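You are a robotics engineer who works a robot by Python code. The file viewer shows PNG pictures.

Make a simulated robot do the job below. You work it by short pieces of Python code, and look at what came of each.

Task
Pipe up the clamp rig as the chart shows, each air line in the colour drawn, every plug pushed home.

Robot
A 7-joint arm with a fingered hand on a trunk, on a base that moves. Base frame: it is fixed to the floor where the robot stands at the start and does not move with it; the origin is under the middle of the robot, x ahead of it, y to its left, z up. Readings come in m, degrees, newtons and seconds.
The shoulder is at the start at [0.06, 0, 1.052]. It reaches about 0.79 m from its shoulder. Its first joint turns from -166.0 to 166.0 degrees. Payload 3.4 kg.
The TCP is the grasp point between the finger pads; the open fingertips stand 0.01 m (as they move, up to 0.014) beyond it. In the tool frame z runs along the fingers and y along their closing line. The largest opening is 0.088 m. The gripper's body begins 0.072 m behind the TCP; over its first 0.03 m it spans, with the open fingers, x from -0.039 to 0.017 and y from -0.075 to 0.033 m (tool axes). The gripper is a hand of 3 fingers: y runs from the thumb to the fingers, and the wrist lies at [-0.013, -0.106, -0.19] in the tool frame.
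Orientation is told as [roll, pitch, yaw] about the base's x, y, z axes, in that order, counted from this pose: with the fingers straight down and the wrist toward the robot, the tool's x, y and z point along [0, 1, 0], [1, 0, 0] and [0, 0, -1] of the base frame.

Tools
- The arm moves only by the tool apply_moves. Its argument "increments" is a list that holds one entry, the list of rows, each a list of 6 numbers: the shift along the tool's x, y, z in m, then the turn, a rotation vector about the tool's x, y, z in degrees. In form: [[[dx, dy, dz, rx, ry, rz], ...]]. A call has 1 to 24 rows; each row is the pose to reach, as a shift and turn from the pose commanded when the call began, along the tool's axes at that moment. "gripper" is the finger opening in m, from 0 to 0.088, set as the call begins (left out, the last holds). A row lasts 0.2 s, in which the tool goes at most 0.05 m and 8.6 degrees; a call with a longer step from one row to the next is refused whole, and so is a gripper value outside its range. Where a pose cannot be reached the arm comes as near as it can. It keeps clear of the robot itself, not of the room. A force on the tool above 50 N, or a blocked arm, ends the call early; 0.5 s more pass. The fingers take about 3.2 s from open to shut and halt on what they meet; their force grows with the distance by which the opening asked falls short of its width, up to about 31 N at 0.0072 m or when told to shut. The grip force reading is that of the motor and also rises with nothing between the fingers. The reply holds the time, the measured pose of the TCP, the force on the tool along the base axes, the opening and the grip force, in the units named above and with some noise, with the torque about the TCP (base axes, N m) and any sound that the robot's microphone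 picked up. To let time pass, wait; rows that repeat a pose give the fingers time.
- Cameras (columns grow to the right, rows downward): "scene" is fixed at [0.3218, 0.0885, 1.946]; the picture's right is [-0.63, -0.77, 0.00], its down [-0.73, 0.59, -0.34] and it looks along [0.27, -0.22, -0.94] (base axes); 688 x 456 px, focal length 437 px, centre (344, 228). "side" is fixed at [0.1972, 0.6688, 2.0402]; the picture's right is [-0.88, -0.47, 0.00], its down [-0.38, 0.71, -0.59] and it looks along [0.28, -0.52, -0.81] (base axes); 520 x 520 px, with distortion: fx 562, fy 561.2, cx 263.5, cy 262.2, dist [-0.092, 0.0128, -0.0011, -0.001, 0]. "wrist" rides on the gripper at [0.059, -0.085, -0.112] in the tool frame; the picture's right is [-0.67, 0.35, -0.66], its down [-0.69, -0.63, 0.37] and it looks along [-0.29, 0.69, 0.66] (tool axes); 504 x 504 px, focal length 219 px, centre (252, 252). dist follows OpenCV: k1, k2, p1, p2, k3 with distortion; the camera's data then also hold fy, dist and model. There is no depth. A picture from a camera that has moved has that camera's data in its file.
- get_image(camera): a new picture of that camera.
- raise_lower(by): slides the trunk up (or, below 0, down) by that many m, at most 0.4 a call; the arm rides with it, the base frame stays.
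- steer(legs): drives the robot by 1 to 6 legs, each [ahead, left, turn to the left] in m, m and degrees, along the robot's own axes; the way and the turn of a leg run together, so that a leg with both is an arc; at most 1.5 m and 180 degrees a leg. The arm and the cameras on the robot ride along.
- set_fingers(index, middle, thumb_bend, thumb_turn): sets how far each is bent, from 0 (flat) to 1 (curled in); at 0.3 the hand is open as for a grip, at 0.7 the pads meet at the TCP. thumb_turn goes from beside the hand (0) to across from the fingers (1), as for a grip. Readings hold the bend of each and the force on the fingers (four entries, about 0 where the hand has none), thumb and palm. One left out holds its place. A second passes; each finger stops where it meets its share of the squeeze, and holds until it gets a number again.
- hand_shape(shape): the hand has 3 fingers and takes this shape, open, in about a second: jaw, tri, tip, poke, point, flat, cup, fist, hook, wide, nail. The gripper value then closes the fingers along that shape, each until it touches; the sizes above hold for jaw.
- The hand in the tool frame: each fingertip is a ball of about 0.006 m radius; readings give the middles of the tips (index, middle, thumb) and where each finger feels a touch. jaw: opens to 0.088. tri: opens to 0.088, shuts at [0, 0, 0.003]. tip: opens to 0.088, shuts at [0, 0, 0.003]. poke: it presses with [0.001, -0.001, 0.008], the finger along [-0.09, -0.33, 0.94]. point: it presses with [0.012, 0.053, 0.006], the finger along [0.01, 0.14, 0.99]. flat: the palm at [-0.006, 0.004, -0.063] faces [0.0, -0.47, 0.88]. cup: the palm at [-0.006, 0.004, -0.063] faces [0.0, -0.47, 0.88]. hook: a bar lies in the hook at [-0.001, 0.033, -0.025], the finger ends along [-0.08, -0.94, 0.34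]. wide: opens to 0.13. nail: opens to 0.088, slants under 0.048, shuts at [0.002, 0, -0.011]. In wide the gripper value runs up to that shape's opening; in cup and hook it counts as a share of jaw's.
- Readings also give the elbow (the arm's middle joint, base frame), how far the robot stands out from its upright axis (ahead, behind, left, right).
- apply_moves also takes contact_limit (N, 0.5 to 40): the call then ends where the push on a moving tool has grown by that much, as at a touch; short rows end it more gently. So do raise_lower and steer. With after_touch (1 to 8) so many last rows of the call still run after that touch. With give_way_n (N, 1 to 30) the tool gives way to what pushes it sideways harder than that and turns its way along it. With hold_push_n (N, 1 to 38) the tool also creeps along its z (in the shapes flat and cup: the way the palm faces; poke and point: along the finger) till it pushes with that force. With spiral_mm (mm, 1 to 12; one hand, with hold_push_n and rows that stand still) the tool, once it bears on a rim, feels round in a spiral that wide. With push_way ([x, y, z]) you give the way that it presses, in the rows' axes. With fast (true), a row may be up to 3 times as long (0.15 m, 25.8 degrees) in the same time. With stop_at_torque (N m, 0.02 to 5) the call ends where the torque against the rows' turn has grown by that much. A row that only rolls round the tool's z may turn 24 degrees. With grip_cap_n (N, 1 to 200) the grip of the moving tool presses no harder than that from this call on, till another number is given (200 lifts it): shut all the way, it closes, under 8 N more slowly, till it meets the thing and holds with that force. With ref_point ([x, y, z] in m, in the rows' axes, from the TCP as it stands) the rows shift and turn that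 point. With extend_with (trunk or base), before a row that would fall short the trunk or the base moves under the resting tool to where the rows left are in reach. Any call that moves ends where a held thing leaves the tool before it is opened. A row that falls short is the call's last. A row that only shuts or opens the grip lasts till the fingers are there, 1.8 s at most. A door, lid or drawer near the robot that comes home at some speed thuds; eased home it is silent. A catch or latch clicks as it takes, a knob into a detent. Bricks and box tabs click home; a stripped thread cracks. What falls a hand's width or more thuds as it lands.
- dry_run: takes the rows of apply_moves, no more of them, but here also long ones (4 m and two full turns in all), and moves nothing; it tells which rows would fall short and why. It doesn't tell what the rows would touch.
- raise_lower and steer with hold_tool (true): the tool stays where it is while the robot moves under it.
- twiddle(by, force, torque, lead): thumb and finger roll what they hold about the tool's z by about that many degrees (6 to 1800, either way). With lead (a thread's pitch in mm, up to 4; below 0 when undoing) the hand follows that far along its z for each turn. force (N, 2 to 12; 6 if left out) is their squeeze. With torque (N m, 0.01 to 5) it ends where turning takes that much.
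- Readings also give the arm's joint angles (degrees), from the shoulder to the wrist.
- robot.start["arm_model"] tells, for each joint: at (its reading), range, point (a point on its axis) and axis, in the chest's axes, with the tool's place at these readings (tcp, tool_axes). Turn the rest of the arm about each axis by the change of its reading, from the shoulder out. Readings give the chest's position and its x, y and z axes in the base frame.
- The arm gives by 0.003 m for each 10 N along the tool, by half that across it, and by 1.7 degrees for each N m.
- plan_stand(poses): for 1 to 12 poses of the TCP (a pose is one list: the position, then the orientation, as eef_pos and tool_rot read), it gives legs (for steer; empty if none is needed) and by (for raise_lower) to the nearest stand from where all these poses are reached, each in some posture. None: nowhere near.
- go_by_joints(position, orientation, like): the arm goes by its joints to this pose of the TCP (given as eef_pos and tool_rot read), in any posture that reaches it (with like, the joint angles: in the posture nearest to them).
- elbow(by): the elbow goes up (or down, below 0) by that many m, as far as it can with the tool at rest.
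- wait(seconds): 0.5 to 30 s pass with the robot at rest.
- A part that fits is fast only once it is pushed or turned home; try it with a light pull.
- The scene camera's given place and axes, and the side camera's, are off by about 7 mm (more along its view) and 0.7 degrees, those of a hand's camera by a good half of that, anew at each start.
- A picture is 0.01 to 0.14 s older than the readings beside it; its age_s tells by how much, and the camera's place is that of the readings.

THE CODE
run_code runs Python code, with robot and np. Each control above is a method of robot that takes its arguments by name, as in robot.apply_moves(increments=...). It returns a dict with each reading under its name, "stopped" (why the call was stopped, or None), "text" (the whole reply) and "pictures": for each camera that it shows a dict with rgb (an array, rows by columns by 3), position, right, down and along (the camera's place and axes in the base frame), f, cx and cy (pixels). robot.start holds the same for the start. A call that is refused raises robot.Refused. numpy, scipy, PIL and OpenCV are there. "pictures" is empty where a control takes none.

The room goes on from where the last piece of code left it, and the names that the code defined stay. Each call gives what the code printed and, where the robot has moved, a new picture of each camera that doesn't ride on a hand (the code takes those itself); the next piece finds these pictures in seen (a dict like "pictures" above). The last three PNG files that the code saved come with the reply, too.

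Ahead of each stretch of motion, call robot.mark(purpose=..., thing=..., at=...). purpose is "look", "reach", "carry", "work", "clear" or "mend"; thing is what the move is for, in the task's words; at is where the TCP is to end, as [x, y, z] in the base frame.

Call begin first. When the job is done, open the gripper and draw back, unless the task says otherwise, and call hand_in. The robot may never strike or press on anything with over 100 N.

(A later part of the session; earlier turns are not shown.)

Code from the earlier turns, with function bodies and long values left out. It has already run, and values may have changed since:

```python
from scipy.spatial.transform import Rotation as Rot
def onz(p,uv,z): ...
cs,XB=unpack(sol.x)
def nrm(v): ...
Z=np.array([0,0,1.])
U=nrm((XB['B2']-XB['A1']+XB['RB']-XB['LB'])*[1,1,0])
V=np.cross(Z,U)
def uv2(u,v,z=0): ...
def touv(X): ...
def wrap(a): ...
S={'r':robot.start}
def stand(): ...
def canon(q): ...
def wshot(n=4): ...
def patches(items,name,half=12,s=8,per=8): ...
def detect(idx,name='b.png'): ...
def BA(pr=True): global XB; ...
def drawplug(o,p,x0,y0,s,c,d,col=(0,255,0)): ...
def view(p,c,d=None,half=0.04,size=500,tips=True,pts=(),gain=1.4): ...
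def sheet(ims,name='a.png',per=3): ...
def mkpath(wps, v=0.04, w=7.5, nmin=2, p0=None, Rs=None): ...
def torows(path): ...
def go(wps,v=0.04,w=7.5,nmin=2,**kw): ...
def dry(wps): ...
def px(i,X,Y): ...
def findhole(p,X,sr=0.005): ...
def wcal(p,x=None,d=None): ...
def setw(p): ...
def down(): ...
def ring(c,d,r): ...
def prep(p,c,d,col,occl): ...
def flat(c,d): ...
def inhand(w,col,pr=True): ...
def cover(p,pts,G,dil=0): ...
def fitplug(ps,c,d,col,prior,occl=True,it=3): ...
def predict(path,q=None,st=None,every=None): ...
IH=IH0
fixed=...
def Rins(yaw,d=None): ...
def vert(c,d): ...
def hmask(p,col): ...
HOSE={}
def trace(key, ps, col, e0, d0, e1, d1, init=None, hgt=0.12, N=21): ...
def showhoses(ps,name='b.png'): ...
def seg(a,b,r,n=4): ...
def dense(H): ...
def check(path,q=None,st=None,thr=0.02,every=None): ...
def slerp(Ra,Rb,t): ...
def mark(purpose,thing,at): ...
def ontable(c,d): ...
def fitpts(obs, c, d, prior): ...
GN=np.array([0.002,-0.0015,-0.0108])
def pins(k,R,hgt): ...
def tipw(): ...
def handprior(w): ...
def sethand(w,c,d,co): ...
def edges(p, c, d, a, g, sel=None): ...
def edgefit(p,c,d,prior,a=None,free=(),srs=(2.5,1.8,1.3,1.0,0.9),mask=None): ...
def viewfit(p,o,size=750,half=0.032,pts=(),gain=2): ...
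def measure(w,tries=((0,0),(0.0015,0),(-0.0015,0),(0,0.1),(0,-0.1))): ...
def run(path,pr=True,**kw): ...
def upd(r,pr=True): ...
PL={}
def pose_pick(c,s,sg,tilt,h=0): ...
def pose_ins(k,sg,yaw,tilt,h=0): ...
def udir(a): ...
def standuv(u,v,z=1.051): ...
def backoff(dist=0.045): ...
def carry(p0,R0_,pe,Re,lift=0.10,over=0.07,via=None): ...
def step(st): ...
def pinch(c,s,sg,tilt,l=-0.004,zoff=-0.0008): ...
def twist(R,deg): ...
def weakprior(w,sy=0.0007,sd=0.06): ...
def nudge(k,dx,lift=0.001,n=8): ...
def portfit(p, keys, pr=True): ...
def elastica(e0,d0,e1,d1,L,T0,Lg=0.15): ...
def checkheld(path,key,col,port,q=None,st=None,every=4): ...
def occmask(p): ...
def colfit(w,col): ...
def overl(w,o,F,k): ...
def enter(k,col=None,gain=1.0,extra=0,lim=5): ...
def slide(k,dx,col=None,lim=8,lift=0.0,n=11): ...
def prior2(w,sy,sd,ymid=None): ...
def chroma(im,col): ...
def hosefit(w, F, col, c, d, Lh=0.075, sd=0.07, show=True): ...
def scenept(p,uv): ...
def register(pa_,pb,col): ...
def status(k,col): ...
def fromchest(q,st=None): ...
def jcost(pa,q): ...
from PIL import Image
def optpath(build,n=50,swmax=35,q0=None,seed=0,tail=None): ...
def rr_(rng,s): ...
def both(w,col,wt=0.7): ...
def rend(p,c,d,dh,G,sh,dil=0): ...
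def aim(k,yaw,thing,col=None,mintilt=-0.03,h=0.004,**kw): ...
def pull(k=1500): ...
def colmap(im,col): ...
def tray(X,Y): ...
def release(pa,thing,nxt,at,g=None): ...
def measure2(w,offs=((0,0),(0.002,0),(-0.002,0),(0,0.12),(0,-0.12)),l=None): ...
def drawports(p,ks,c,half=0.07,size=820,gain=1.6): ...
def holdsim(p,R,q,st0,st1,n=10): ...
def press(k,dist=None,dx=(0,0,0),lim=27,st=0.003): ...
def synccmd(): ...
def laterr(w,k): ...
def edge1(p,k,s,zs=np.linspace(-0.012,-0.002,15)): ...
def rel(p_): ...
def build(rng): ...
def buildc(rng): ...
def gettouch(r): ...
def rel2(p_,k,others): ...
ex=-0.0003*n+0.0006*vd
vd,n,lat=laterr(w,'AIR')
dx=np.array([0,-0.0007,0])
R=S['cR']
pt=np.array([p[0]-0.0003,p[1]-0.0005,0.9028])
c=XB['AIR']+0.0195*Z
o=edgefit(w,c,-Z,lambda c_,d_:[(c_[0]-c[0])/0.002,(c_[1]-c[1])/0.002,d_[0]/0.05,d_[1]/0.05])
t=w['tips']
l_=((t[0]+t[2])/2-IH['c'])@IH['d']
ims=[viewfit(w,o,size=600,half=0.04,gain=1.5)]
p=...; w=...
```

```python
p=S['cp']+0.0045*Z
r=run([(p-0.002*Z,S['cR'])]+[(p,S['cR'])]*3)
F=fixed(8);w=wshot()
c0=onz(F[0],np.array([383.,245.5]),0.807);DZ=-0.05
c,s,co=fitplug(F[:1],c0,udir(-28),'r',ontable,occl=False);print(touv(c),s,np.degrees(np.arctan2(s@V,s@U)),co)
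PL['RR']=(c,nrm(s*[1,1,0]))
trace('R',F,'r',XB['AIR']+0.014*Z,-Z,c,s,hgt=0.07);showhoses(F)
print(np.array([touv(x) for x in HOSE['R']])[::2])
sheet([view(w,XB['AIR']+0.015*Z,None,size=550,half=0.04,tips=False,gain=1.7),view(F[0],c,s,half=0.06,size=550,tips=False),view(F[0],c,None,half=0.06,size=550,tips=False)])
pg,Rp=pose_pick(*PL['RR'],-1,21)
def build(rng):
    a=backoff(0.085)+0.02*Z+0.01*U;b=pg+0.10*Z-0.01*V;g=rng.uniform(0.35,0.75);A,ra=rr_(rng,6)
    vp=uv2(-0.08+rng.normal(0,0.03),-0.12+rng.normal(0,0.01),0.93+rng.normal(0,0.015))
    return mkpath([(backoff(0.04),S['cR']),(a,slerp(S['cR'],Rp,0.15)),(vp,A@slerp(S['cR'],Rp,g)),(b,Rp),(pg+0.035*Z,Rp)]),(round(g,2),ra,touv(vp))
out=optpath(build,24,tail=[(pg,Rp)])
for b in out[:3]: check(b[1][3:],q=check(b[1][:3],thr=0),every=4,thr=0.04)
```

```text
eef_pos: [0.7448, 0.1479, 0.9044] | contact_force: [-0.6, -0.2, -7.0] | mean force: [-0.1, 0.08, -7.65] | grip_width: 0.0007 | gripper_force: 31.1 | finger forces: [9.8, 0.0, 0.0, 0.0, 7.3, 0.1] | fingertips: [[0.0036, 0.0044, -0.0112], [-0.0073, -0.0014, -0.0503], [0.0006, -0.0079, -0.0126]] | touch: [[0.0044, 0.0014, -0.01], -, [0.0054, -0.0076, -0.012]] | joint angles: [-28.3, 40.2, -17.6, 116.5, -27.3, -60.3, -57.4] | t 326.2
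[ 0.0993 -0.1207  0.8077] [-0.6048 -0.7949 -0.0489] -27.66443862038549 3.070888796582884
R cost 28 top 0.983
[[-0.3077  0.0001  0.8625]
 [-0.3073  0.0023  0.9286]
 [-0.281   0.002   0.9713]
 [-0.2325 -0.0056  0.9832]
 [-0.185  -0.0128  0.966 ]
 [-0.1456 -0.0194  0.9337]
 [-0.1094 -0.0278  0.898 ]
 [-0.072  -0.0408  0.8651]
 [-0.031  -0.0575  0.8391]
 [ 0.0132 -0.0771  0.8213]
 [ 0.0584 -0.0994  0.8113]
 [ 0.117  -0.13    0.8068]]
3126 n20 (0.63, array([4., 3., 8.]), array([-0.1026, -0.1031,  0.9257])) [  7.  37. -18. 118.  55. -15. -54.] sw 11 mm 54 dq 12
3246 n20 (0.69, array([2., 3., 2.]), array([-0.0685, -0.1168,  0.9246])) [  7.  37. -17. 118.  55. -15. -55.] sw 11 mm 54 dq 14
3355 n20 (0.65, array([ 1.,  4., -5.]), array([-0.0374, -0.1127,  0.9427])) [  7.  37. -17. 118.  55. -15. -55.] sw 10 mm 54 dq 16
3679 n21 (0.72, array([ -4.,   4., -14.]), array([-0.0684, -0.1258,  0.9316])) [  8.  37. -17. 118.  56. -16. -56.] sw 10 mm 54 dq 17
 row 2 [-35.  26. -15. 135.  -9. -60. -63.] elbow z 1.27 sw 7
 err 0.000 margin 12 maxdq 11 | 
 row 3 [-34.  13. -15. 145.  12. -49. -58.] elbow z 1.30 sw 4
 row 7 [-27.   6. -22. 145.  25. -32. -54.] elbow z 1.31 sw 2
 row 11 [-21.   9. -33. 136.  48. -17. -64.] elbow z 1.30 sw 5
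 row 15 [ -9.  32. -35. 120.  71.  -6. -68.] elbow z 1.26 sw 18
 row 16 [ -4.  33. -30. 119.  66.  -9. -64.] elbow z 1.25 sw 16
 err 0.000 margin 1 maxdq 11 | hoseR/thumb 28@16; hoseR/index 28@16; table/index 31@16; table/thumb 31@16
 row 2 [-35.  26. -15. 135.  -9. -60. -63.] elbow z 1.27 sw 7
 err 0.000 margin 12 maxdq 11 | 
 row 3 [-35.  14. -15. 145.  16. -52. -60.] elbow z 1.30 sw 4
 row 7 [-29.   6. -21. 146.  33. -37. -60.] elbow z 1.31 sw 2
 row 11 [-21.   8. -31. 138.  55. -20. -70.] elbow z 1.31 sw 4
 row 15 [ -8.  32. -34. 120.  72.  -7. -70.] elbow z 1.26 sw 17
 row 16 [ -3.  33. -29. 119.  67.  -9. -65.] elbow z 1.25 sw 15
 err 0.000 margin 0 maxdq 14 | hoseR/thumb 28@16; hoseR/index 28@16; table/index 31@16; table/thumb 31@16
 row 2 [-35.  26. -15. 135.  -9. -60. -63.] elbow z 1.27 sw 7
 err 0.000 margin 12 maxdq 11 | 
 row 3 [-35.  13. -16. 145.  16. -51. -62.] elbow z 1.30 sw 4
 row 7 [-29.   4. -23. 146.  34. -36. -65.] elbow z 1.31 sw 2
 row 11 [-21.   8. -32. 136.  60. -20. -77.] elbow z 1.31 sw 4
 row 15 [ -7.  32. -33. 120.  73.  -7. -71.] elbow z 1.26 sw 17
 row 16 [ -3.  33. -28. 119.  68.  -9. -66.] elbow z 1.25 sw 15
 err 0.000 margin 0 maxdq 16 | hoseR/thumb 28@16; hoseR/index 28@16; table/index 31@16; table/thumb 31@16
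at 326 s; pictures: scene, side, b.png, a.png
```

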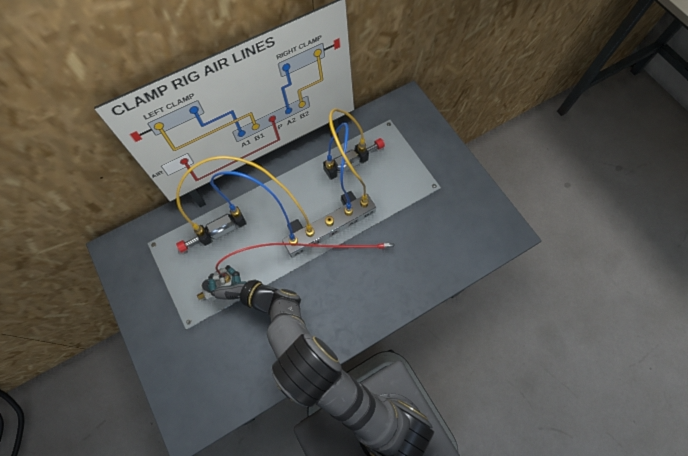

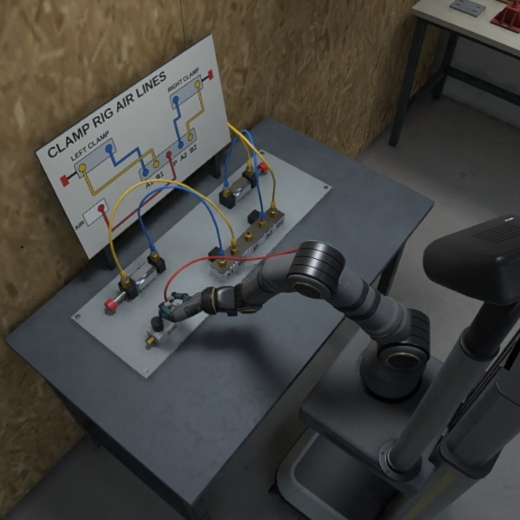

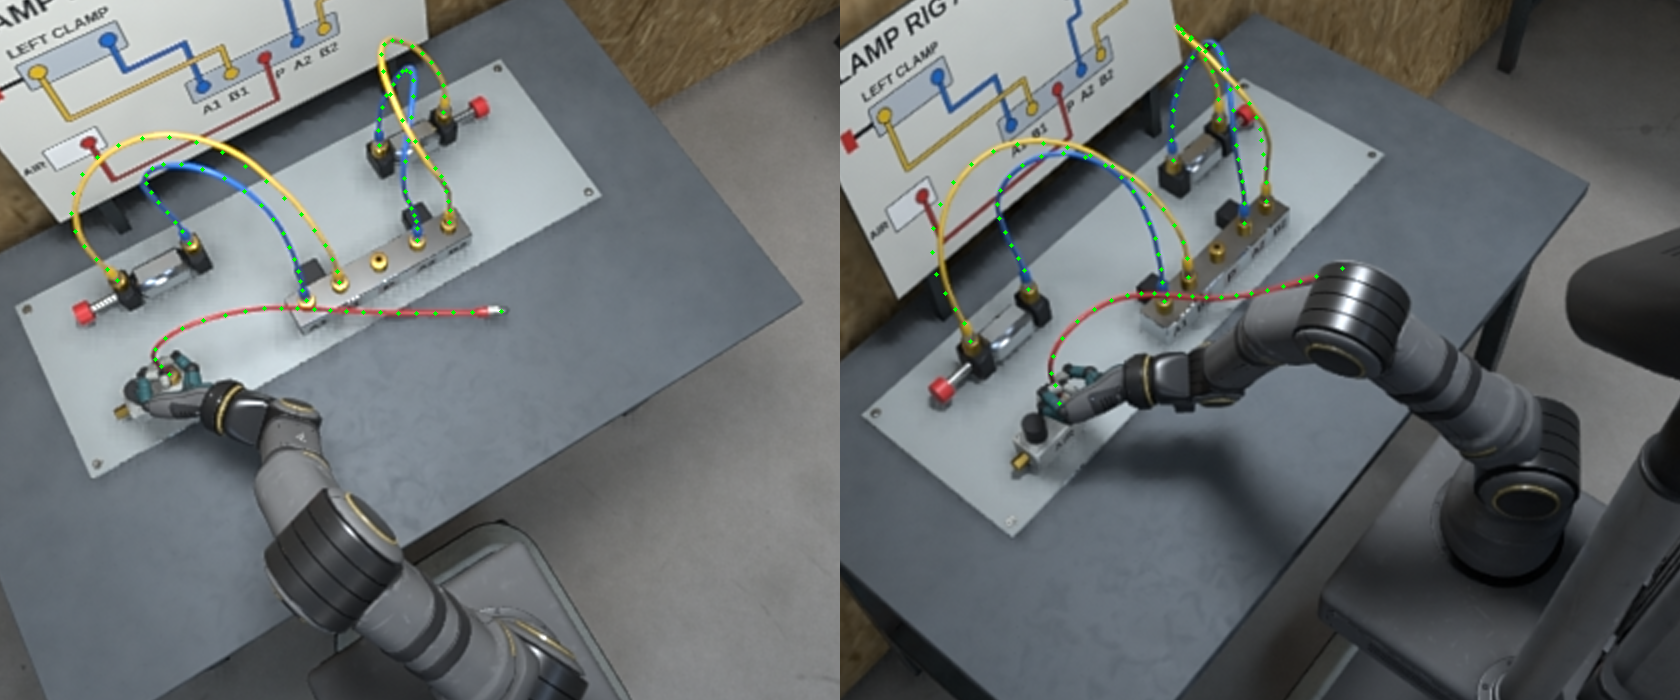

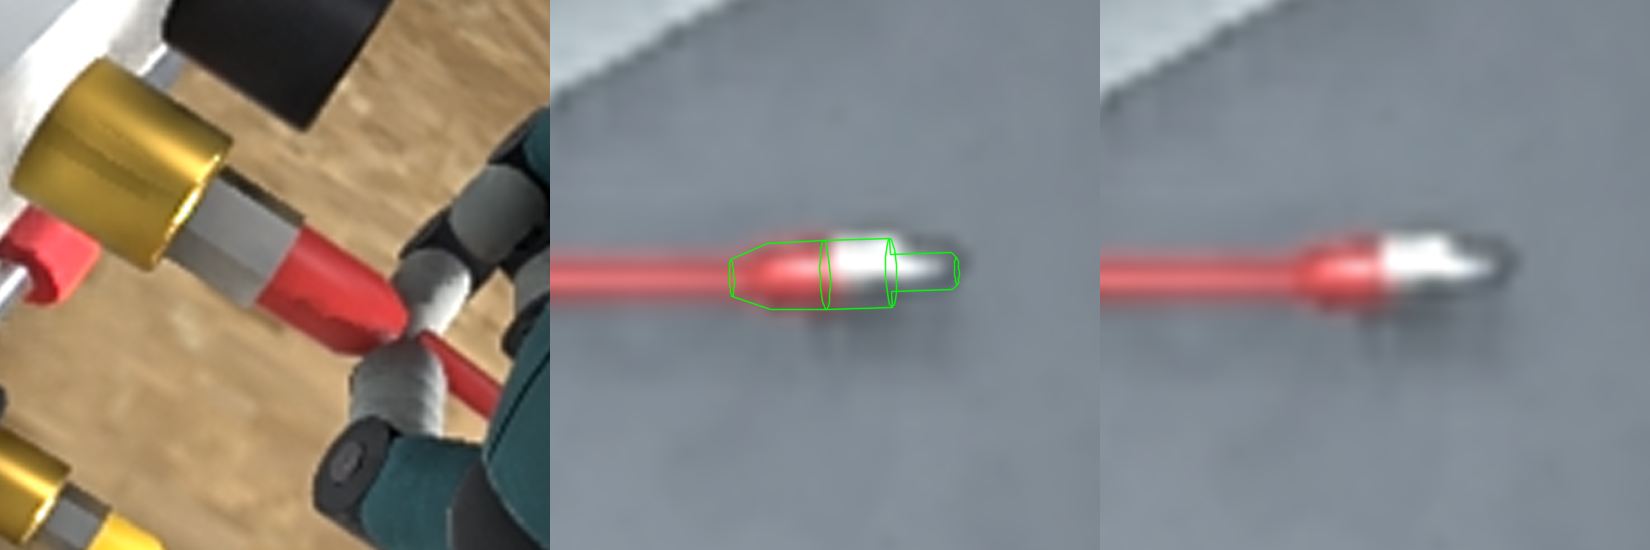

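```python
synccmd()
def build(rng):
    a=backoff(0.06)+0.015*Z+0.015*U;b=pg+0.10*Z;g=rng.uniform(0.55,0.8);A,ra=rr_(rng,6)
    vp=uv2(-0.1+rng.normal(0,0.02),-0.08+rng.normal(0,0.005),0.93+rng.normal(0,0.01))
    return mkpath([(backoff(0.04),S['cR']),(a,slerp(S['cR'],Rp,0.2)),(vp,A@slerp(S['cR'],Rp,g)),(b,Rp),(pg+0.035*Z,Rp)]),(round(g,2),ra,touv(vp))
out=optpath(build,16,tail=[(pg,Rp)])
for b in out[:2]: check(b[1][3:],q=check(b[1][:3],thr=0.02),every=4,thr=0.04)
IH0=dict(IH);s=PL['RR'][1];IH.update(d=Rp.T@s,c=GN+0.006*(Rp.T@s));HRr=HOSE.pop('R')
def buildc(rng,p0,R0_):
    yaw=rng.uniform(3,9);Ri=Rins(yaw);p_=pins('P',Ri,0.018);A,a=rr_(rng,7)
    wps=[(p0+0.05*Z-0.005*U,slerp(R0_,Ri,0.08)),(uv2(0.035,-0.075,0.95),A@slerp(R0_,Ri,0.6)),(p_+0.025*Z-0.012*V,Ri),(p_,Ri)]
    return [(p0+0.001*Z,R0_),(p0+0.005*Z,R0_)]+mkpath(wps,v=0.035,w=6.8,p0=p0+0.005*Z,Rs=R0_),(round(yaw,1),a)
o3=optpath(lambda r:buildc(r,pg,Rp),12,q0=out[0][3])
pc=o3[0][1];check(pc+[(pc[-1][0]-0.04*Z,pc[-1][1])],q=out[0][3],every=3,thr=0.03)
HOSE['R']=HRr;P=checkheld(pc,'R','r','AIR',q=out[0][3]);IH.update(IH0)
```

```text
cmd est change [ 0.0001 -0.0005 -0.0003] vs meas [-0.0004 -0.0013  0.0018]
3046 n20 (0.58, array([-4.,  2.,  5.]), array([-0.0981, -0.0837,  0.9208])) [  6.  37. -18. 118.  55. -15. -54.] sw 11 mm 54 dq 12
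3117 n20 (0.7, array([ 2., -2., 10.]), array([-0.0736, -0.0768,  0.908 ])) [  5.  38. -20. 118.  53. -14. -52.] sw 12 mm 54 dq 13
3190 n20 (0.63, array([-4., -1.,  5.]), array([-0.0701, -0.0863,  0.9451])) [  7.  37. -17. 118.  55. -15. -55.] sw 11 mm 54 dq 13
3264 n20 (0.67, array([-8.,  3.,  6.]), array([-0.1033, -0.0854,  0.9387])) [  7.  37. -17. 118.  55. -15. -55.] sw 10 mm 54 dq 16
 row 2 [-34.  29. -15. 131.  -9. -59. -62.] elbow z 1.26 sw 7
 err 0.000 margin 16 maxdq 9 | hoseR/thumb 11@0; hoseR/index 13@0
 row 3 [-33.  19. -16. 140.  15. -51. -60.] elbow z 1.29 sw 5
 row 7 [-26.  12. -22. 142.  25. -37. -56.] elbow z 1.30 sw 5
 row 11 [-20.  14. -32. 134.  46. -20. -61.] elbow z 1.30 sw 7
 row 15 [-10.  33. -36. 119.  70.  -6. -67.] elbow z 1.25 sw 19
 row 16 [ -4.  33. -30. 119.  66.  -8. -64.] elbow z 1.25 sw 16
 err 0.000 margin 4 maxdq 11 | hoseR/thumb 28@16; hoseR/index 28@16; table/index 31@16; table/thumb 31@16
 row 2 [-34.  29. -15. 131.  -9. -59. -62.] elbow z 1.26 sw 7
 err 0.000 margin 16 maxdq 10 | hoseR/thumb 11@0; hoseR/index 13@0
 row 3 [-32.  20. -15. 138.  12. -51. -56.] elbow z 1.28 sw 5
 row 7 [-23.  14. -20. 140.  19. -37. -46.] elbow z 1.30 sw 5
 row 11 [-19.  15. -31. 133.  39. -18. -52.] elbow z 1.30 sw 8
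 row 15 [-12.  34. -39. 119.  65.  -4. -61.] elbow z 1.25 sw 21
 row 16 [ -7.  34. -33. 119.  62.  -7. -59.] elbow z 1.25 sw 18
 err 0.000 margin 7 maxdq 11 | hoseR/index 23@7; hoseR/thumb 28@16; table/index 31@16; table/thumb 31@16; hoseR/middle 39@6
2814 n20 (6.3, array([-9., -4.,  0.])) [ 32.  39.  25. 122.  28. -59.  52.] sw -16 mm 56 dq 10
2831 n20 (6.7, array([ 1., -5., -6.])) [ 31.  38.  23. 122.  27. -58.  53.] sw -14 mm 57 dq 9
2840 n20 (8.1, array([-2., -9., -5.])) [ 35.  39.  27. 122.  24. -59.  52.] sw -17 mm 56 dq 10
2882 n20 (6.8, array([-1.,  4.,  1.])) [ 31.  38.  24. 122.  27. -58.  53.] sw -15 mm 57 dq 10
 row 2 [  6.  34. -19. 119.  55. -14. -54.] elbow z 1.25 sw 10
 row 5 [ 20.  21.  -5. 127.  41. -17. -33.] elbow z 1.28 sw 2
 row 8 [ 32.  15.   9. 133.  26. -25.  -4.] elbow z 1.29 sw -2
 row 11 [ 35.  14.  16. 135.  22. -35.  18.] elbow z 1.30 sw -4
 row 14 [ 35.  20.  20. 134.  25. -45.  35.] elbow z 1.29 sw -7
 row 17 [ 33.  31.  24. 127.  28. -55.  49.] elbow z 1.26 sw -12
 row 20 [ 31.  47.  23. 119.  24. -64.  54.] elbow z 1.21 sw -18
 err 0.000 margin 12 maxdq 10 | table/index -3@0; table/thumb -3@0; hoseB2/index 5@19; pP/middle 6@20; pP/thumb 6@20; pP/index 8@20; hoseY2/thumb 11@20; pB1/thumb 11@20; pA2/index 17@20; table/middle 20@0; pA2/middle 20@20; manif/middle 24@20; manif/thumb 27@20; manif/index 28@20; hoseB2/middle 29@19
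1:p38,B1=-5,top0.98,v0.01 3:p38,Y2=0,top0.99,v0.02 5:p38,Y2=1,top1.01,v0.04 7:p38,B1=-6,top1.04,v0.03 9:p38,B1=12,top1.06,v0.03 11:p38,B1=28,top1.08,v0.02 13:p38,B1=39,top1.09,v0.02 15:p39,B1=45,top1.10,v0.01 17:p38,B2=42,top1.10,v0.00 19:p38,B1=41,top1.09,v0.00
at 326 s; pictures: scene, side
```

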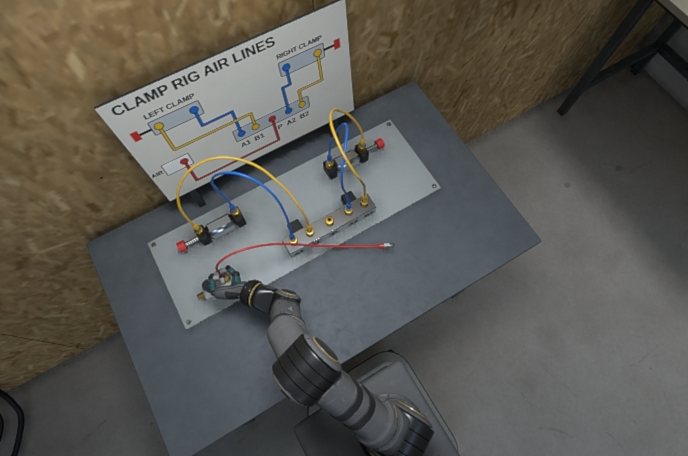

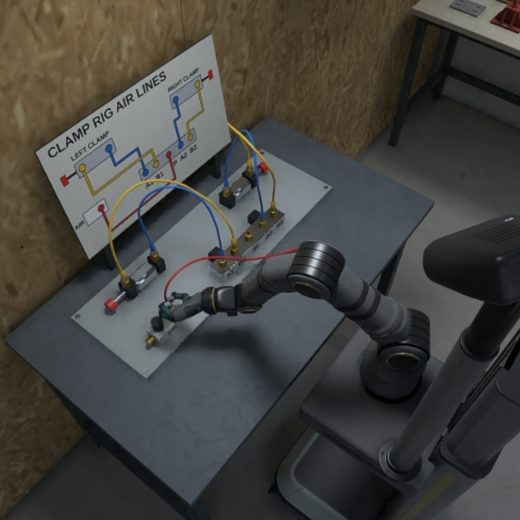

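```python
pa=out[0][1]
release(pa,'red air line plug at the AIR port','red air line, free plug',pg)
print('cmd-meas',S['cp']-S['p'],np.degrees(Rot.from_matrix(S['cR']@S['R'].T).as_rotvec()));synccmd()
w=wshot();F=fixed(8);c,s=PL['RR'];DZ=-0.04
c1,d1,co=fitplug([w],c,s,'r',ontable);print(c1-c,d1-s,co)
sheet([view(w,c1,d1,size=550),view(w,c1,None,size=550,tips=False),Image.fromarray(w['rgb']).resize((550,550))])
```

```text
eef_pos: [0.7411, 0.1487, 0.9054] | contact_force: [-0.4, 0.0, -0.4] | grip_width: 0.029 | gripper_force: 0.1 | finger forces: [0.1, 0.0, 0.0, 0.1, 0.0, 0.0] | fingertips: [[0.0023, 0.0195, -0.0112], [-0.0071, -0.0026, -0.04], [0.0006, -0.021, -0.0115]] | joint angles: [-28.4, 39.6, -17.5, 117.5, -27.1, -60.5, -57.7] | t 327.4
eef_pos: [0.5467, -0.2381, 0.8329] | contact_force: [0.0, 0.8, 0.7] | grip_width: 0.0291 | gripper_force: 0.2 | finger forces: [0.0, 0.0, 0.0, 0.1, 0.0, 0.1] | fingertips: [[0.0023, 0.0195, -0.0112], [-0.0071, -0.0026, -0.04], [0.0006, -0.021, -0.0115]] | joint angles: [-6.3, 34.4, -32.3, 118.2, 67.6, -7.0, -64.5] | t 331.8
cmd-meas [-0.0019  0.001   0.0005] [-0.041  -0.2198 -0.266 ]
cmd est change [ 0.0008  0.0001 -0.0004] vs meas [-0.001   0.001   0.0001]
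[-0.0001 -0.0019 -0.0004] [ 0.0429 -0.0304 -0.0265] 9.947234190467416
at 332 s; pictures: scene, side, a.png
```

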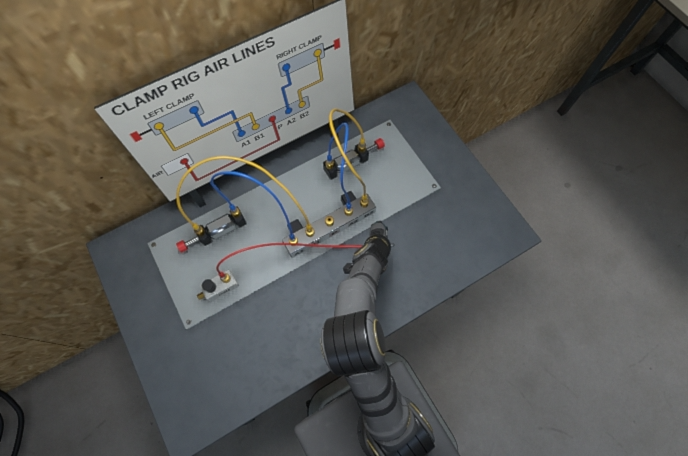

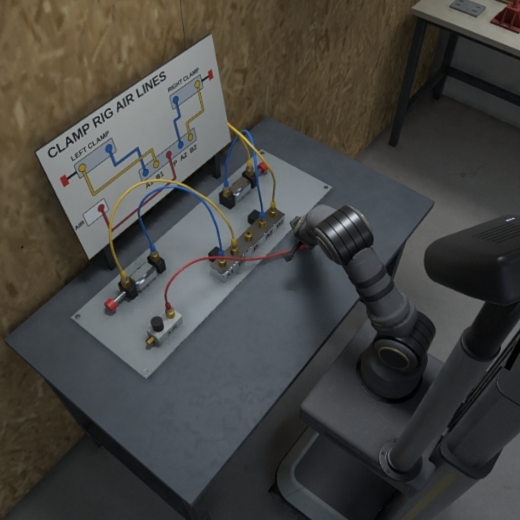

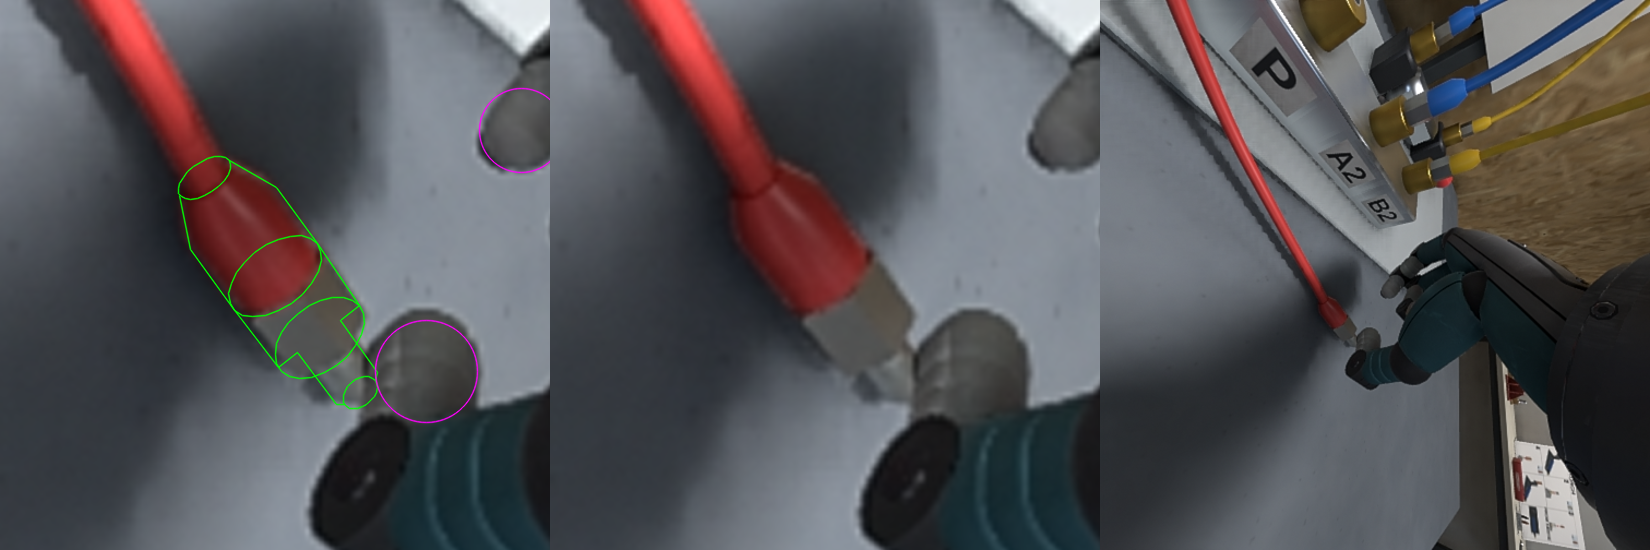

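```python
S['cR']=S['R'].copy()
d2=nrm(d1+0.6*s)
r=pinch(c1,d2,-1,20,l=-0.0065)
w=wshot();o,c,d=both(w,'r');print('cmd-meas',S['cp']-S['p']);synccmd()
sheet([viewfit(w,o,size=550,gain=1.7),view(w,c,d,size=550,gain=1.7),view(w,c,None,size=550,tips=False,gain=1.7)])
HRr=HOSE.pop('R')
def buildc(rng,p0,R0_):
    yaw=rng.uniform(0,5);Ri=Rins(yaw);p_=pins('P',Ri,0.018);A,a=rr_(rng,6)
    wps=[(p0+0.05*Z-0.005*U,slerp(R0_,Ri,0.08)),(uv2(0.03,-0.08,0.95),A@slerp(R0_,Ri,0.6)),(p_+0.022*Z-0.014*V,Ri),(p_,Ri)]
    return [(p0+0.001*Z,R0_),(p0+0.005*Z,R0_)]+mkpath(wps,v=0.035,w=6.8,p0=p0+0.005*Z,Rs=R0_),(round(yaw,1),a)
o3=optpath(lambda r:buildc(r,S['cp'],S['cR']),10)
pa=o3[0][1];check(pa+[(pa[-1][0]-0.04*Z,pa[-1][1])],every=3,thr=0.03)
print(np.array([touv(x) for x in HOSE['B2']])[:7])
```

```text
eef_pos: [0.5464, -0.2358, 0.7974] | contact_force: [0.3, -0.3, 1.4] | grip_width: 0.0291 | gripper_force: 0.1 | finger forces: [0.2, 0.0, 0.0, 0.0, 0.0, 0.0] | fingertips: [[0.0023, 0.0195, -0.0112], [-0.0071, -0.0026, -0.04], [0.0006, -0.021, -0.0115]] | joint angles: [10.0, 36.6, -15.0, 117.8, 49.5, -14.7, -51.8] | t 333.3
eef_pos: [0.5462, -0.2355, 0.7974] | contact_force: [0.0, 0.4, 0.2] | mean force: [-0.07, -0.13, 0.45] | grip_width: 0.0106 | gripper_force: 4.3 | finger forces: [3.5, 0.0, 0.0, 0.0, 3.7, 0.0] | fingertips: [[0.0022, 0.0082, -0.0113], [-0.0071, -0.0025, -0.0454], [0.0018, -0.0134, -0.0122]] | touch: [[0.0023, 0.0053, -0.0115], -, [0.003, -0.009, -0.0111]] | joint angles: [9.9, 36.6, -15.1, 117.8, 49.5, -14.6, -51.8] | t 335.1
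tips z [0.8073 0.8083]
in hand c [-0.0036 -0.0023 -0.0087] d [-0.9095 -0.0054  0.4156] tilt 24.6 pinch at -0.0063 axis off [0.0002 0.0003 0.0004] cost 18.4 | world d [-0.5846 -0.8071 -0.0829] tip [ 0.5277 -0.2571  0.8045]
fits ['9.1:0.60', '9.0:0.61', '8.0:0.62', '9.1:0.61', '9.2:0.60', '9.0:0.61']
in hand c [-0.0043 -0.0025 -0.0093] d [-0.9498 -0.0236  0.3119] tilt 18.2 pinch at -0.0068 axis off [0.0001 0.0002 0.0003] cost 9.2 | world d [-0.6009 -0.7988  0.0283] tip [ 0.5268 -0.2571  0.8084]
in hand c [-0.0041 -0.0025 -0.0091] d [-0.939  -0.0182  0.3435] tilt 20.1 pinch at -0.0066 axis off [0.0001 0.0003 0.0004] cost 0.0 | world d [-0.5968 -0.8024 -0.0051] tip [ 0.5271 -0.2572  0.8072]
cmd-meas [ 0.0008 -0.0005 -0.0002]
cmd est change [ 0.0001  0.0003 -0.0002] vs meas [ 0.0009 -0.0003 -0.0003]
2743 n20 (2.7, array([-8., -4.,  0.])) [ 32.  40.  26. 120.  32. -63.  50.] sw -17 mm 52 dq 10
2759 n20 (3.1, array([ 1., -4., -6.])) [ 30.  40.  24. 120.  32. -62.  51.] sw -16 mm 53 dq 9
2770 n20 (4.3, array([-1., -7., -4.])) [ 34.  41.  28. 121.  29. -62.  50.] sw -18 mm 53 dq 9
2786 n20 (3.2, array([-1.,  4.,  1.])) [ 30.  40.  24. 120.  31. -62.  52.] sw -15 mm 53 dq 9
 row 2 [ 10.  33. -15. 119.  50. -14. -51.] elbow z 1.25 sw 8
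 row 5 [ 24.  21.  -1. 127.  37. -18. -30.] elbow z 1.28 sw 0
 row 8 [ 35.  15.  12. 134.  25. -26.  -3.] elbow z 1.29 sw -3
 row 11 [ 37.  14.  18. 137.  23. -37.  18.] elbow z 1.30 sw -4
 row 14 [ 36.  20.  22. 134.  28. -49.  33.] elbow z 1.28 sw -8
 row 17 [ 33.  33.  26. 126.  32. -59.  47.] elbow z 1.25 sw -14
 row 20 [ 30.  49.  24. 117.  28. -67.  52.] elbow z 1.20 sw -19
 err 0.000 margin 10 maxdq 10 | table/index -5@0; table/thumb -4@0; pP/thumb 6@20; pP/middle 6@20; hoseB2/index 7@19; pP/index 9@20; hoseY2/thumb 10@20; pB1/thumb 11@20; pA2/index 18@20; table/middle 18@0; pA2/middle 22@20; manif/middle 24@20; manif/thumb 27@20; manif/index 29@20
[[ 0.06    0.0003  0.862 ]
 [ 0.06    0.0003  0.9025]
 [ 0.0574 -0.0006  0.9279]
 [ 0.0533 -0.0017  0.9531]
 [ 0.0487 -0.0023  0.9782]
 [ 0.0447 -0.0018  1.0034]
 [ 0.0425 -0.0002  1.0287]]
at 335 s; pictures: scene, side, a.png
```

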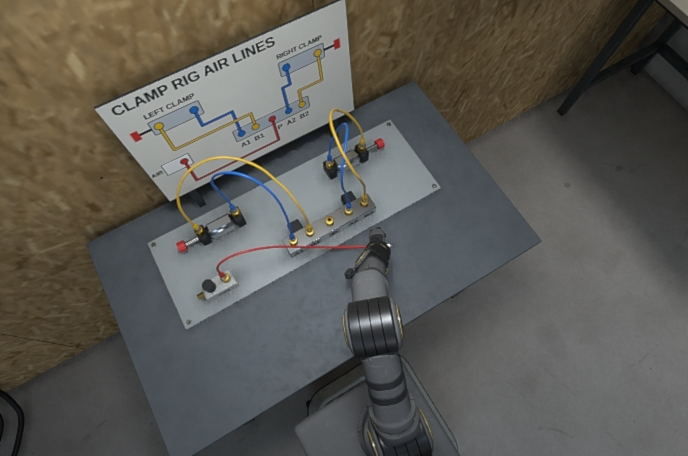

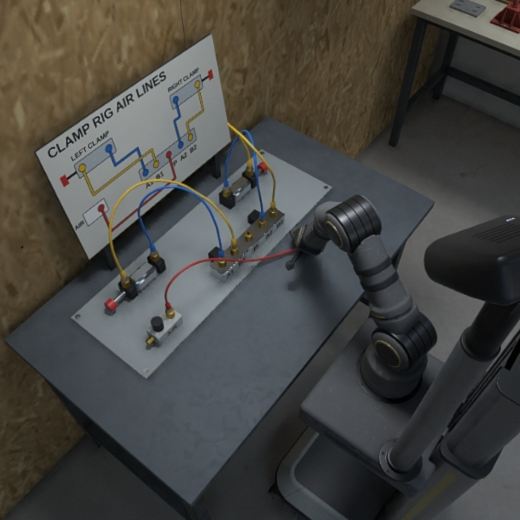

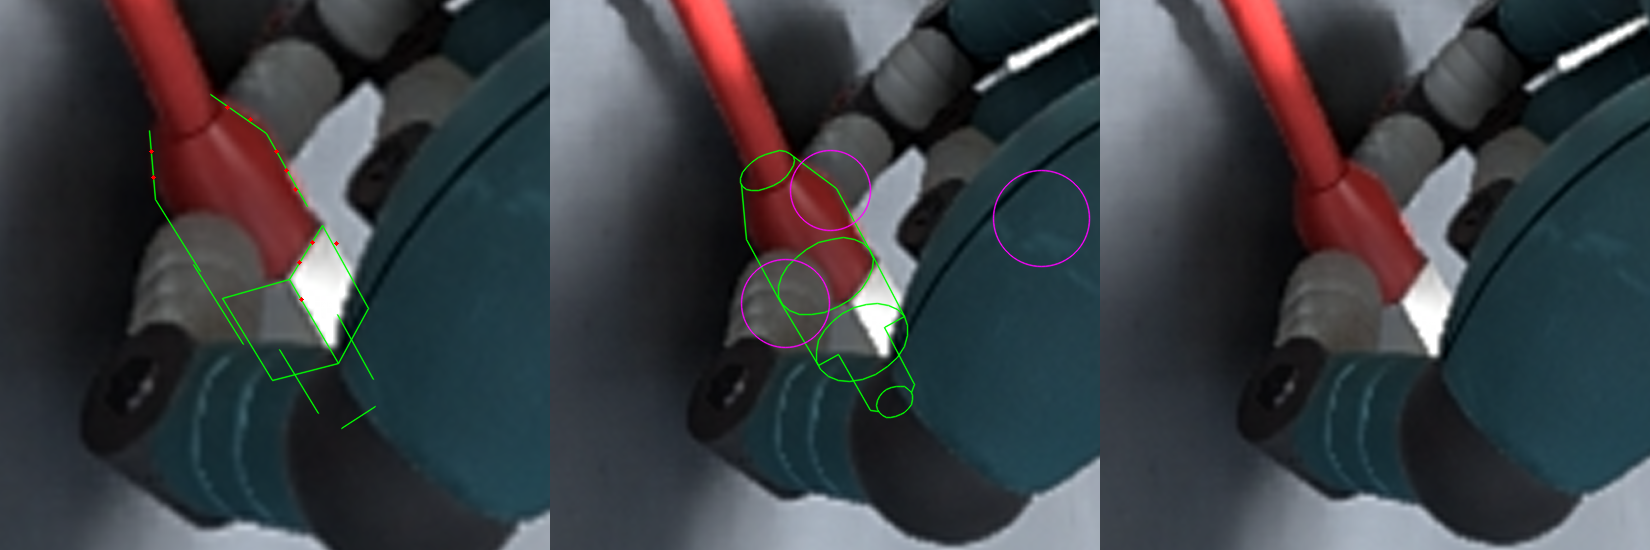

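```python
p=S['cp'].copy()
run([(p-0.0015*Z,S['cR']),(p-0.0028*Z,S['cR'])])
r=run([(S['cp'],S['cR'])],gripper=0.0,grip_cap_n=11)
print('tips z',((S['R']@np.array(r['fingertips']).T).T+S['p'])[[0,2],2])
w=wshot();o,c,d=both(w,'r');print('cmd-meas',S['cp']-S['p'])
sheet([viewfit(w,o,size=550,gain=1.7),view(w,c,d,size=550,gain=1.7),view(w,c,None,size=550,tips=False,gain=1.7)])
```

```text
eef_pos: [0.5468, -0.2375, 0.7979] | contact_force: [-0.3, -1.5, 4.8] | grip_width: 0.0108 | gripper_force: 9.5 | finger forces: [8.5, 0.1, 0.1, 0.0, 6.9, 0.1] | fingertips: [[0.0022, 0.0082, -0.0113], [-0.007, -0.0015, -0.0484], [0.0023, -0.013, -0.0115]] | touch: [[0.0026, 0.0062, -0.0104], -, [0.0021, -0.0094, -0.0112]] | joint angles: [10.5, 36.9, -14.4, 117.6, 48.7, -15.1, -51.2] | t 336.1
eef_pos: [0.5469, -0.2374, 0.7979] | contact_force: [-0.3, -0.1, 4.8] | mean force: [-0.06, -0.62, 5.03] | grip_width: 0.0099 | gripper_force: 10.6 | finger forces: [10.7, 0.1, 0.0, 0.0, 9.3, 0.1] | fingertips: [[0.0022, 0.0082, -0.0113], [-0.0066, -0.002, -0.0486], [0.0023, -0.013, -0.0115]] | touch: [[0.0019, 0.0057, -0.0091], -, [0.0033, -0.0096, -0.0105]] | joint angles: [10.6, 36.8, -14.3, 117.7, 48.6, -15.2, -51.2] | t 336.4
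tips z [0.8078 0.8079]
in hand c [-0.0039 -0.0024 -0.0095] d [-0.9178 -0.035   0.3955] tilt 23.3 pinch at -0.0064 axis off [-0.0003  0.0003 -0.0006] cost 22.5 | world d [-0.6076 -0.792  -0.0596] tip [ 0.5277 -0.2586  0.8064]
fits ['8.8:0.60', '8.1:0.59', '8.1:0.59', '7.9:0.59', '8.0:0.60', '8.1:0.59']
in hand c [-0.0045 -0.0024 -0.0102] d [-0.9541 -0.0254  0.2984] tilt 17.4 pinch at -0.0068 axis off [-0.0003  0.0002 -0.0009] cost 8.8 | world d [-0.6007 -0.7982  0.0441] tip [ 0.5277 -0.2589  0.8103]
in hand c [-0.0043 -0.0024 -0.01  ] d [-0.9443 -0.0283  0.3279] tilt 19.1 pinch at -0.0067 axis off [-0.0003  0.0002 -0.0008] cost 0.0 | world d [-0.6035 -0.7973  0.013 ] tip [ 0.5276 -0.2589  0.8091]
cmd-meas [ 0.0002  0.0016 -0.0036]
at 336 s; pictures: scene, side, a.png
```

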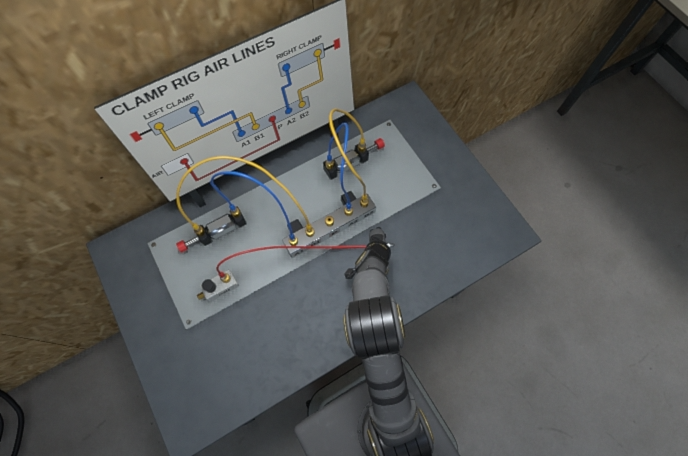

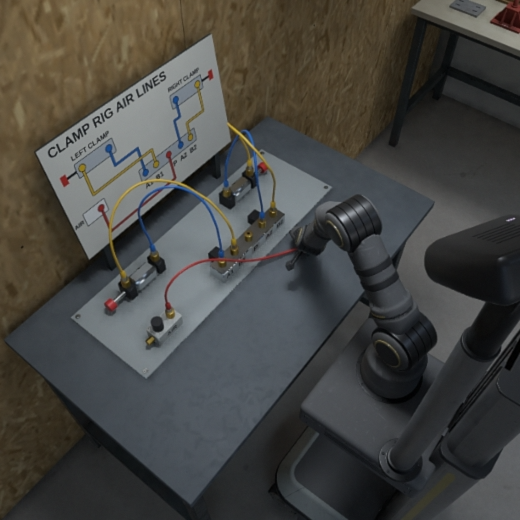

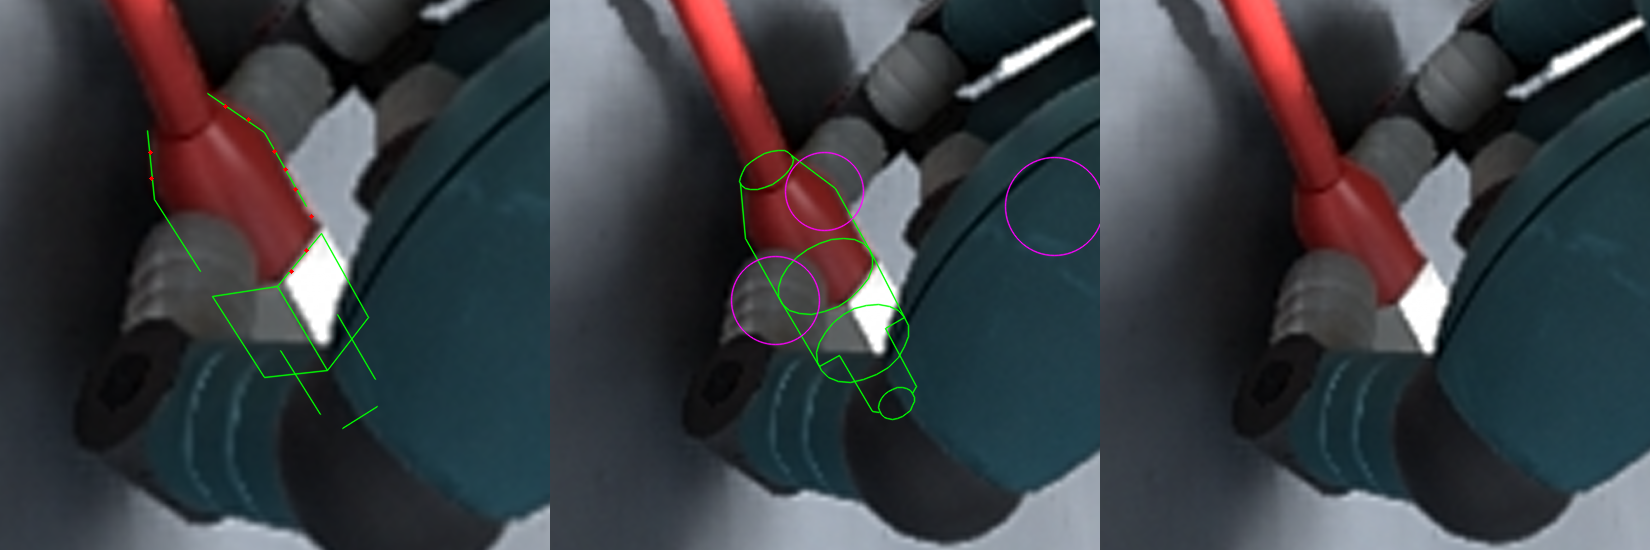

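```python
o3=optpath(lambda r:buildc(r,S['cp'],S['cR']),10)
pa=o3[0][1];yaw=o3[0][2][0];check(pa,thr=0.02)
mark('carry','red air line plug to manifold port P',pa[-1][0])
run(pa,gripper=0.0,grip_cap_n=200)
w,o,F=status('P','r');overl(w,o,F,'P');print('cmd-meas',S['cp']-S['p'],np.degrees(Rot.from_matrix(S['cR']@S['R'].T).as_rotvec()));synccmd()
Image.fromarray(w['rgb']).resize((800,800)).save('b.png')
```

```text
2740 n20 (2.7, array([-8., -4.,  0.])) [ 33.  42.  27. 120.  30. -65.  50.] sw -18 mm 50 dq 10
2760 n20 (3.1, array([ 1., -4., -6.])) [ 31.  41.  25. 120.  30. -64.  51.] sw -17 mm 51 dq 9
2770 n20 (4.3, array([-1., -7., -4.])) [ 35.  42.  29. 121.  28. -64.  50.] sw -19 mm 51 dq 9
2788 n20 (3.2, array([-1.,  4.,  1.])) [ 31.  41.  25. 120.  30. -64.  51.] sw -17 mm 51 dq 9
 row 19 [ 33.  42.  27. 120.  30. -65.  50.] elbow z 1.23 sw -18
 err 0.000 margin 10 maxdq 10 | table/index -7@0; table/thumb -7@0; hoseB2/index 7@19; hoseY2/thumb 11@19; table/middle 15@0
eef_pos: [0.6898, -0.1628, 0.9143] | contact_force: [0.8, 0.5, -0.3] | grip_width: 0.0075 | gripper_force: 14.6 | finger forces: [12.5, 0.1, 0.1, 0.0, 12.5, 0.0] | fingertips: [[0.0043, 0.0075, -0.0102], [-0.0066, -0.0022, -0.0501], [0.0028, -0.0128, -0.0124]] | touch: [[0.0024, 0.0044, -0.0103], -, [0.0034, -0.0084, -0.0103]] | joint angles: [32.2, 41.2, 26.2, 120.4, 29.8, -64.4, 51.0] | t 340.9
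in hand c [-0.0035 -0.0025 -0.01  ] d [-0.9447 -0.0136  0.3276] tilt 19.1 pinch at -0.0070 axis off [-0.0004  0.0003 -0.001 ] cost 26.8 | world d [ 0.0041 -0.0149 -0.9999] tip [ 0.6797 -0.1596  0.8862]
fits ['9.5:0.67', '8.5:0.67', '8.5:0.68', '8.5:0.68', '8.6:0.67', '8.5:0.68']
in hand c [-0.0031 -0.0019 -0.0092] d [-0.9277  0.0317  0.3719] tilt 21.8 pinch at -0.0070 axis off [-0.0002  0.0006 -0.0005] cost 9.5 | world d [ 0.0463 -0.065  -0.9968] tip [ 0.6816 -0.1617  0.8863]
in hand c [-0.0032 -0.002  -0.0095] d [-0.9332  0.0181  0.3588] tilt 21.0 pinch at -0.0070 axis off [-0.0002  0.0005 -0.0007] cost 0.0 | world d [ 0.0336 -0.05   -0.9982] tip [ 0.681  -0.1611  0.8863]
tip error [-0.0001 -0.0047  0.0183]
cmd-meas [0.0019 0.0028 0.0005] [ 0.0185  0.3502 -0.0306]
cmd est change [-0.0003 -0.0006  0.0005] vs meas [0.0016 0.0022 0.001 ]
at 341 s; pictures: scene, side, a.png, b.png
```

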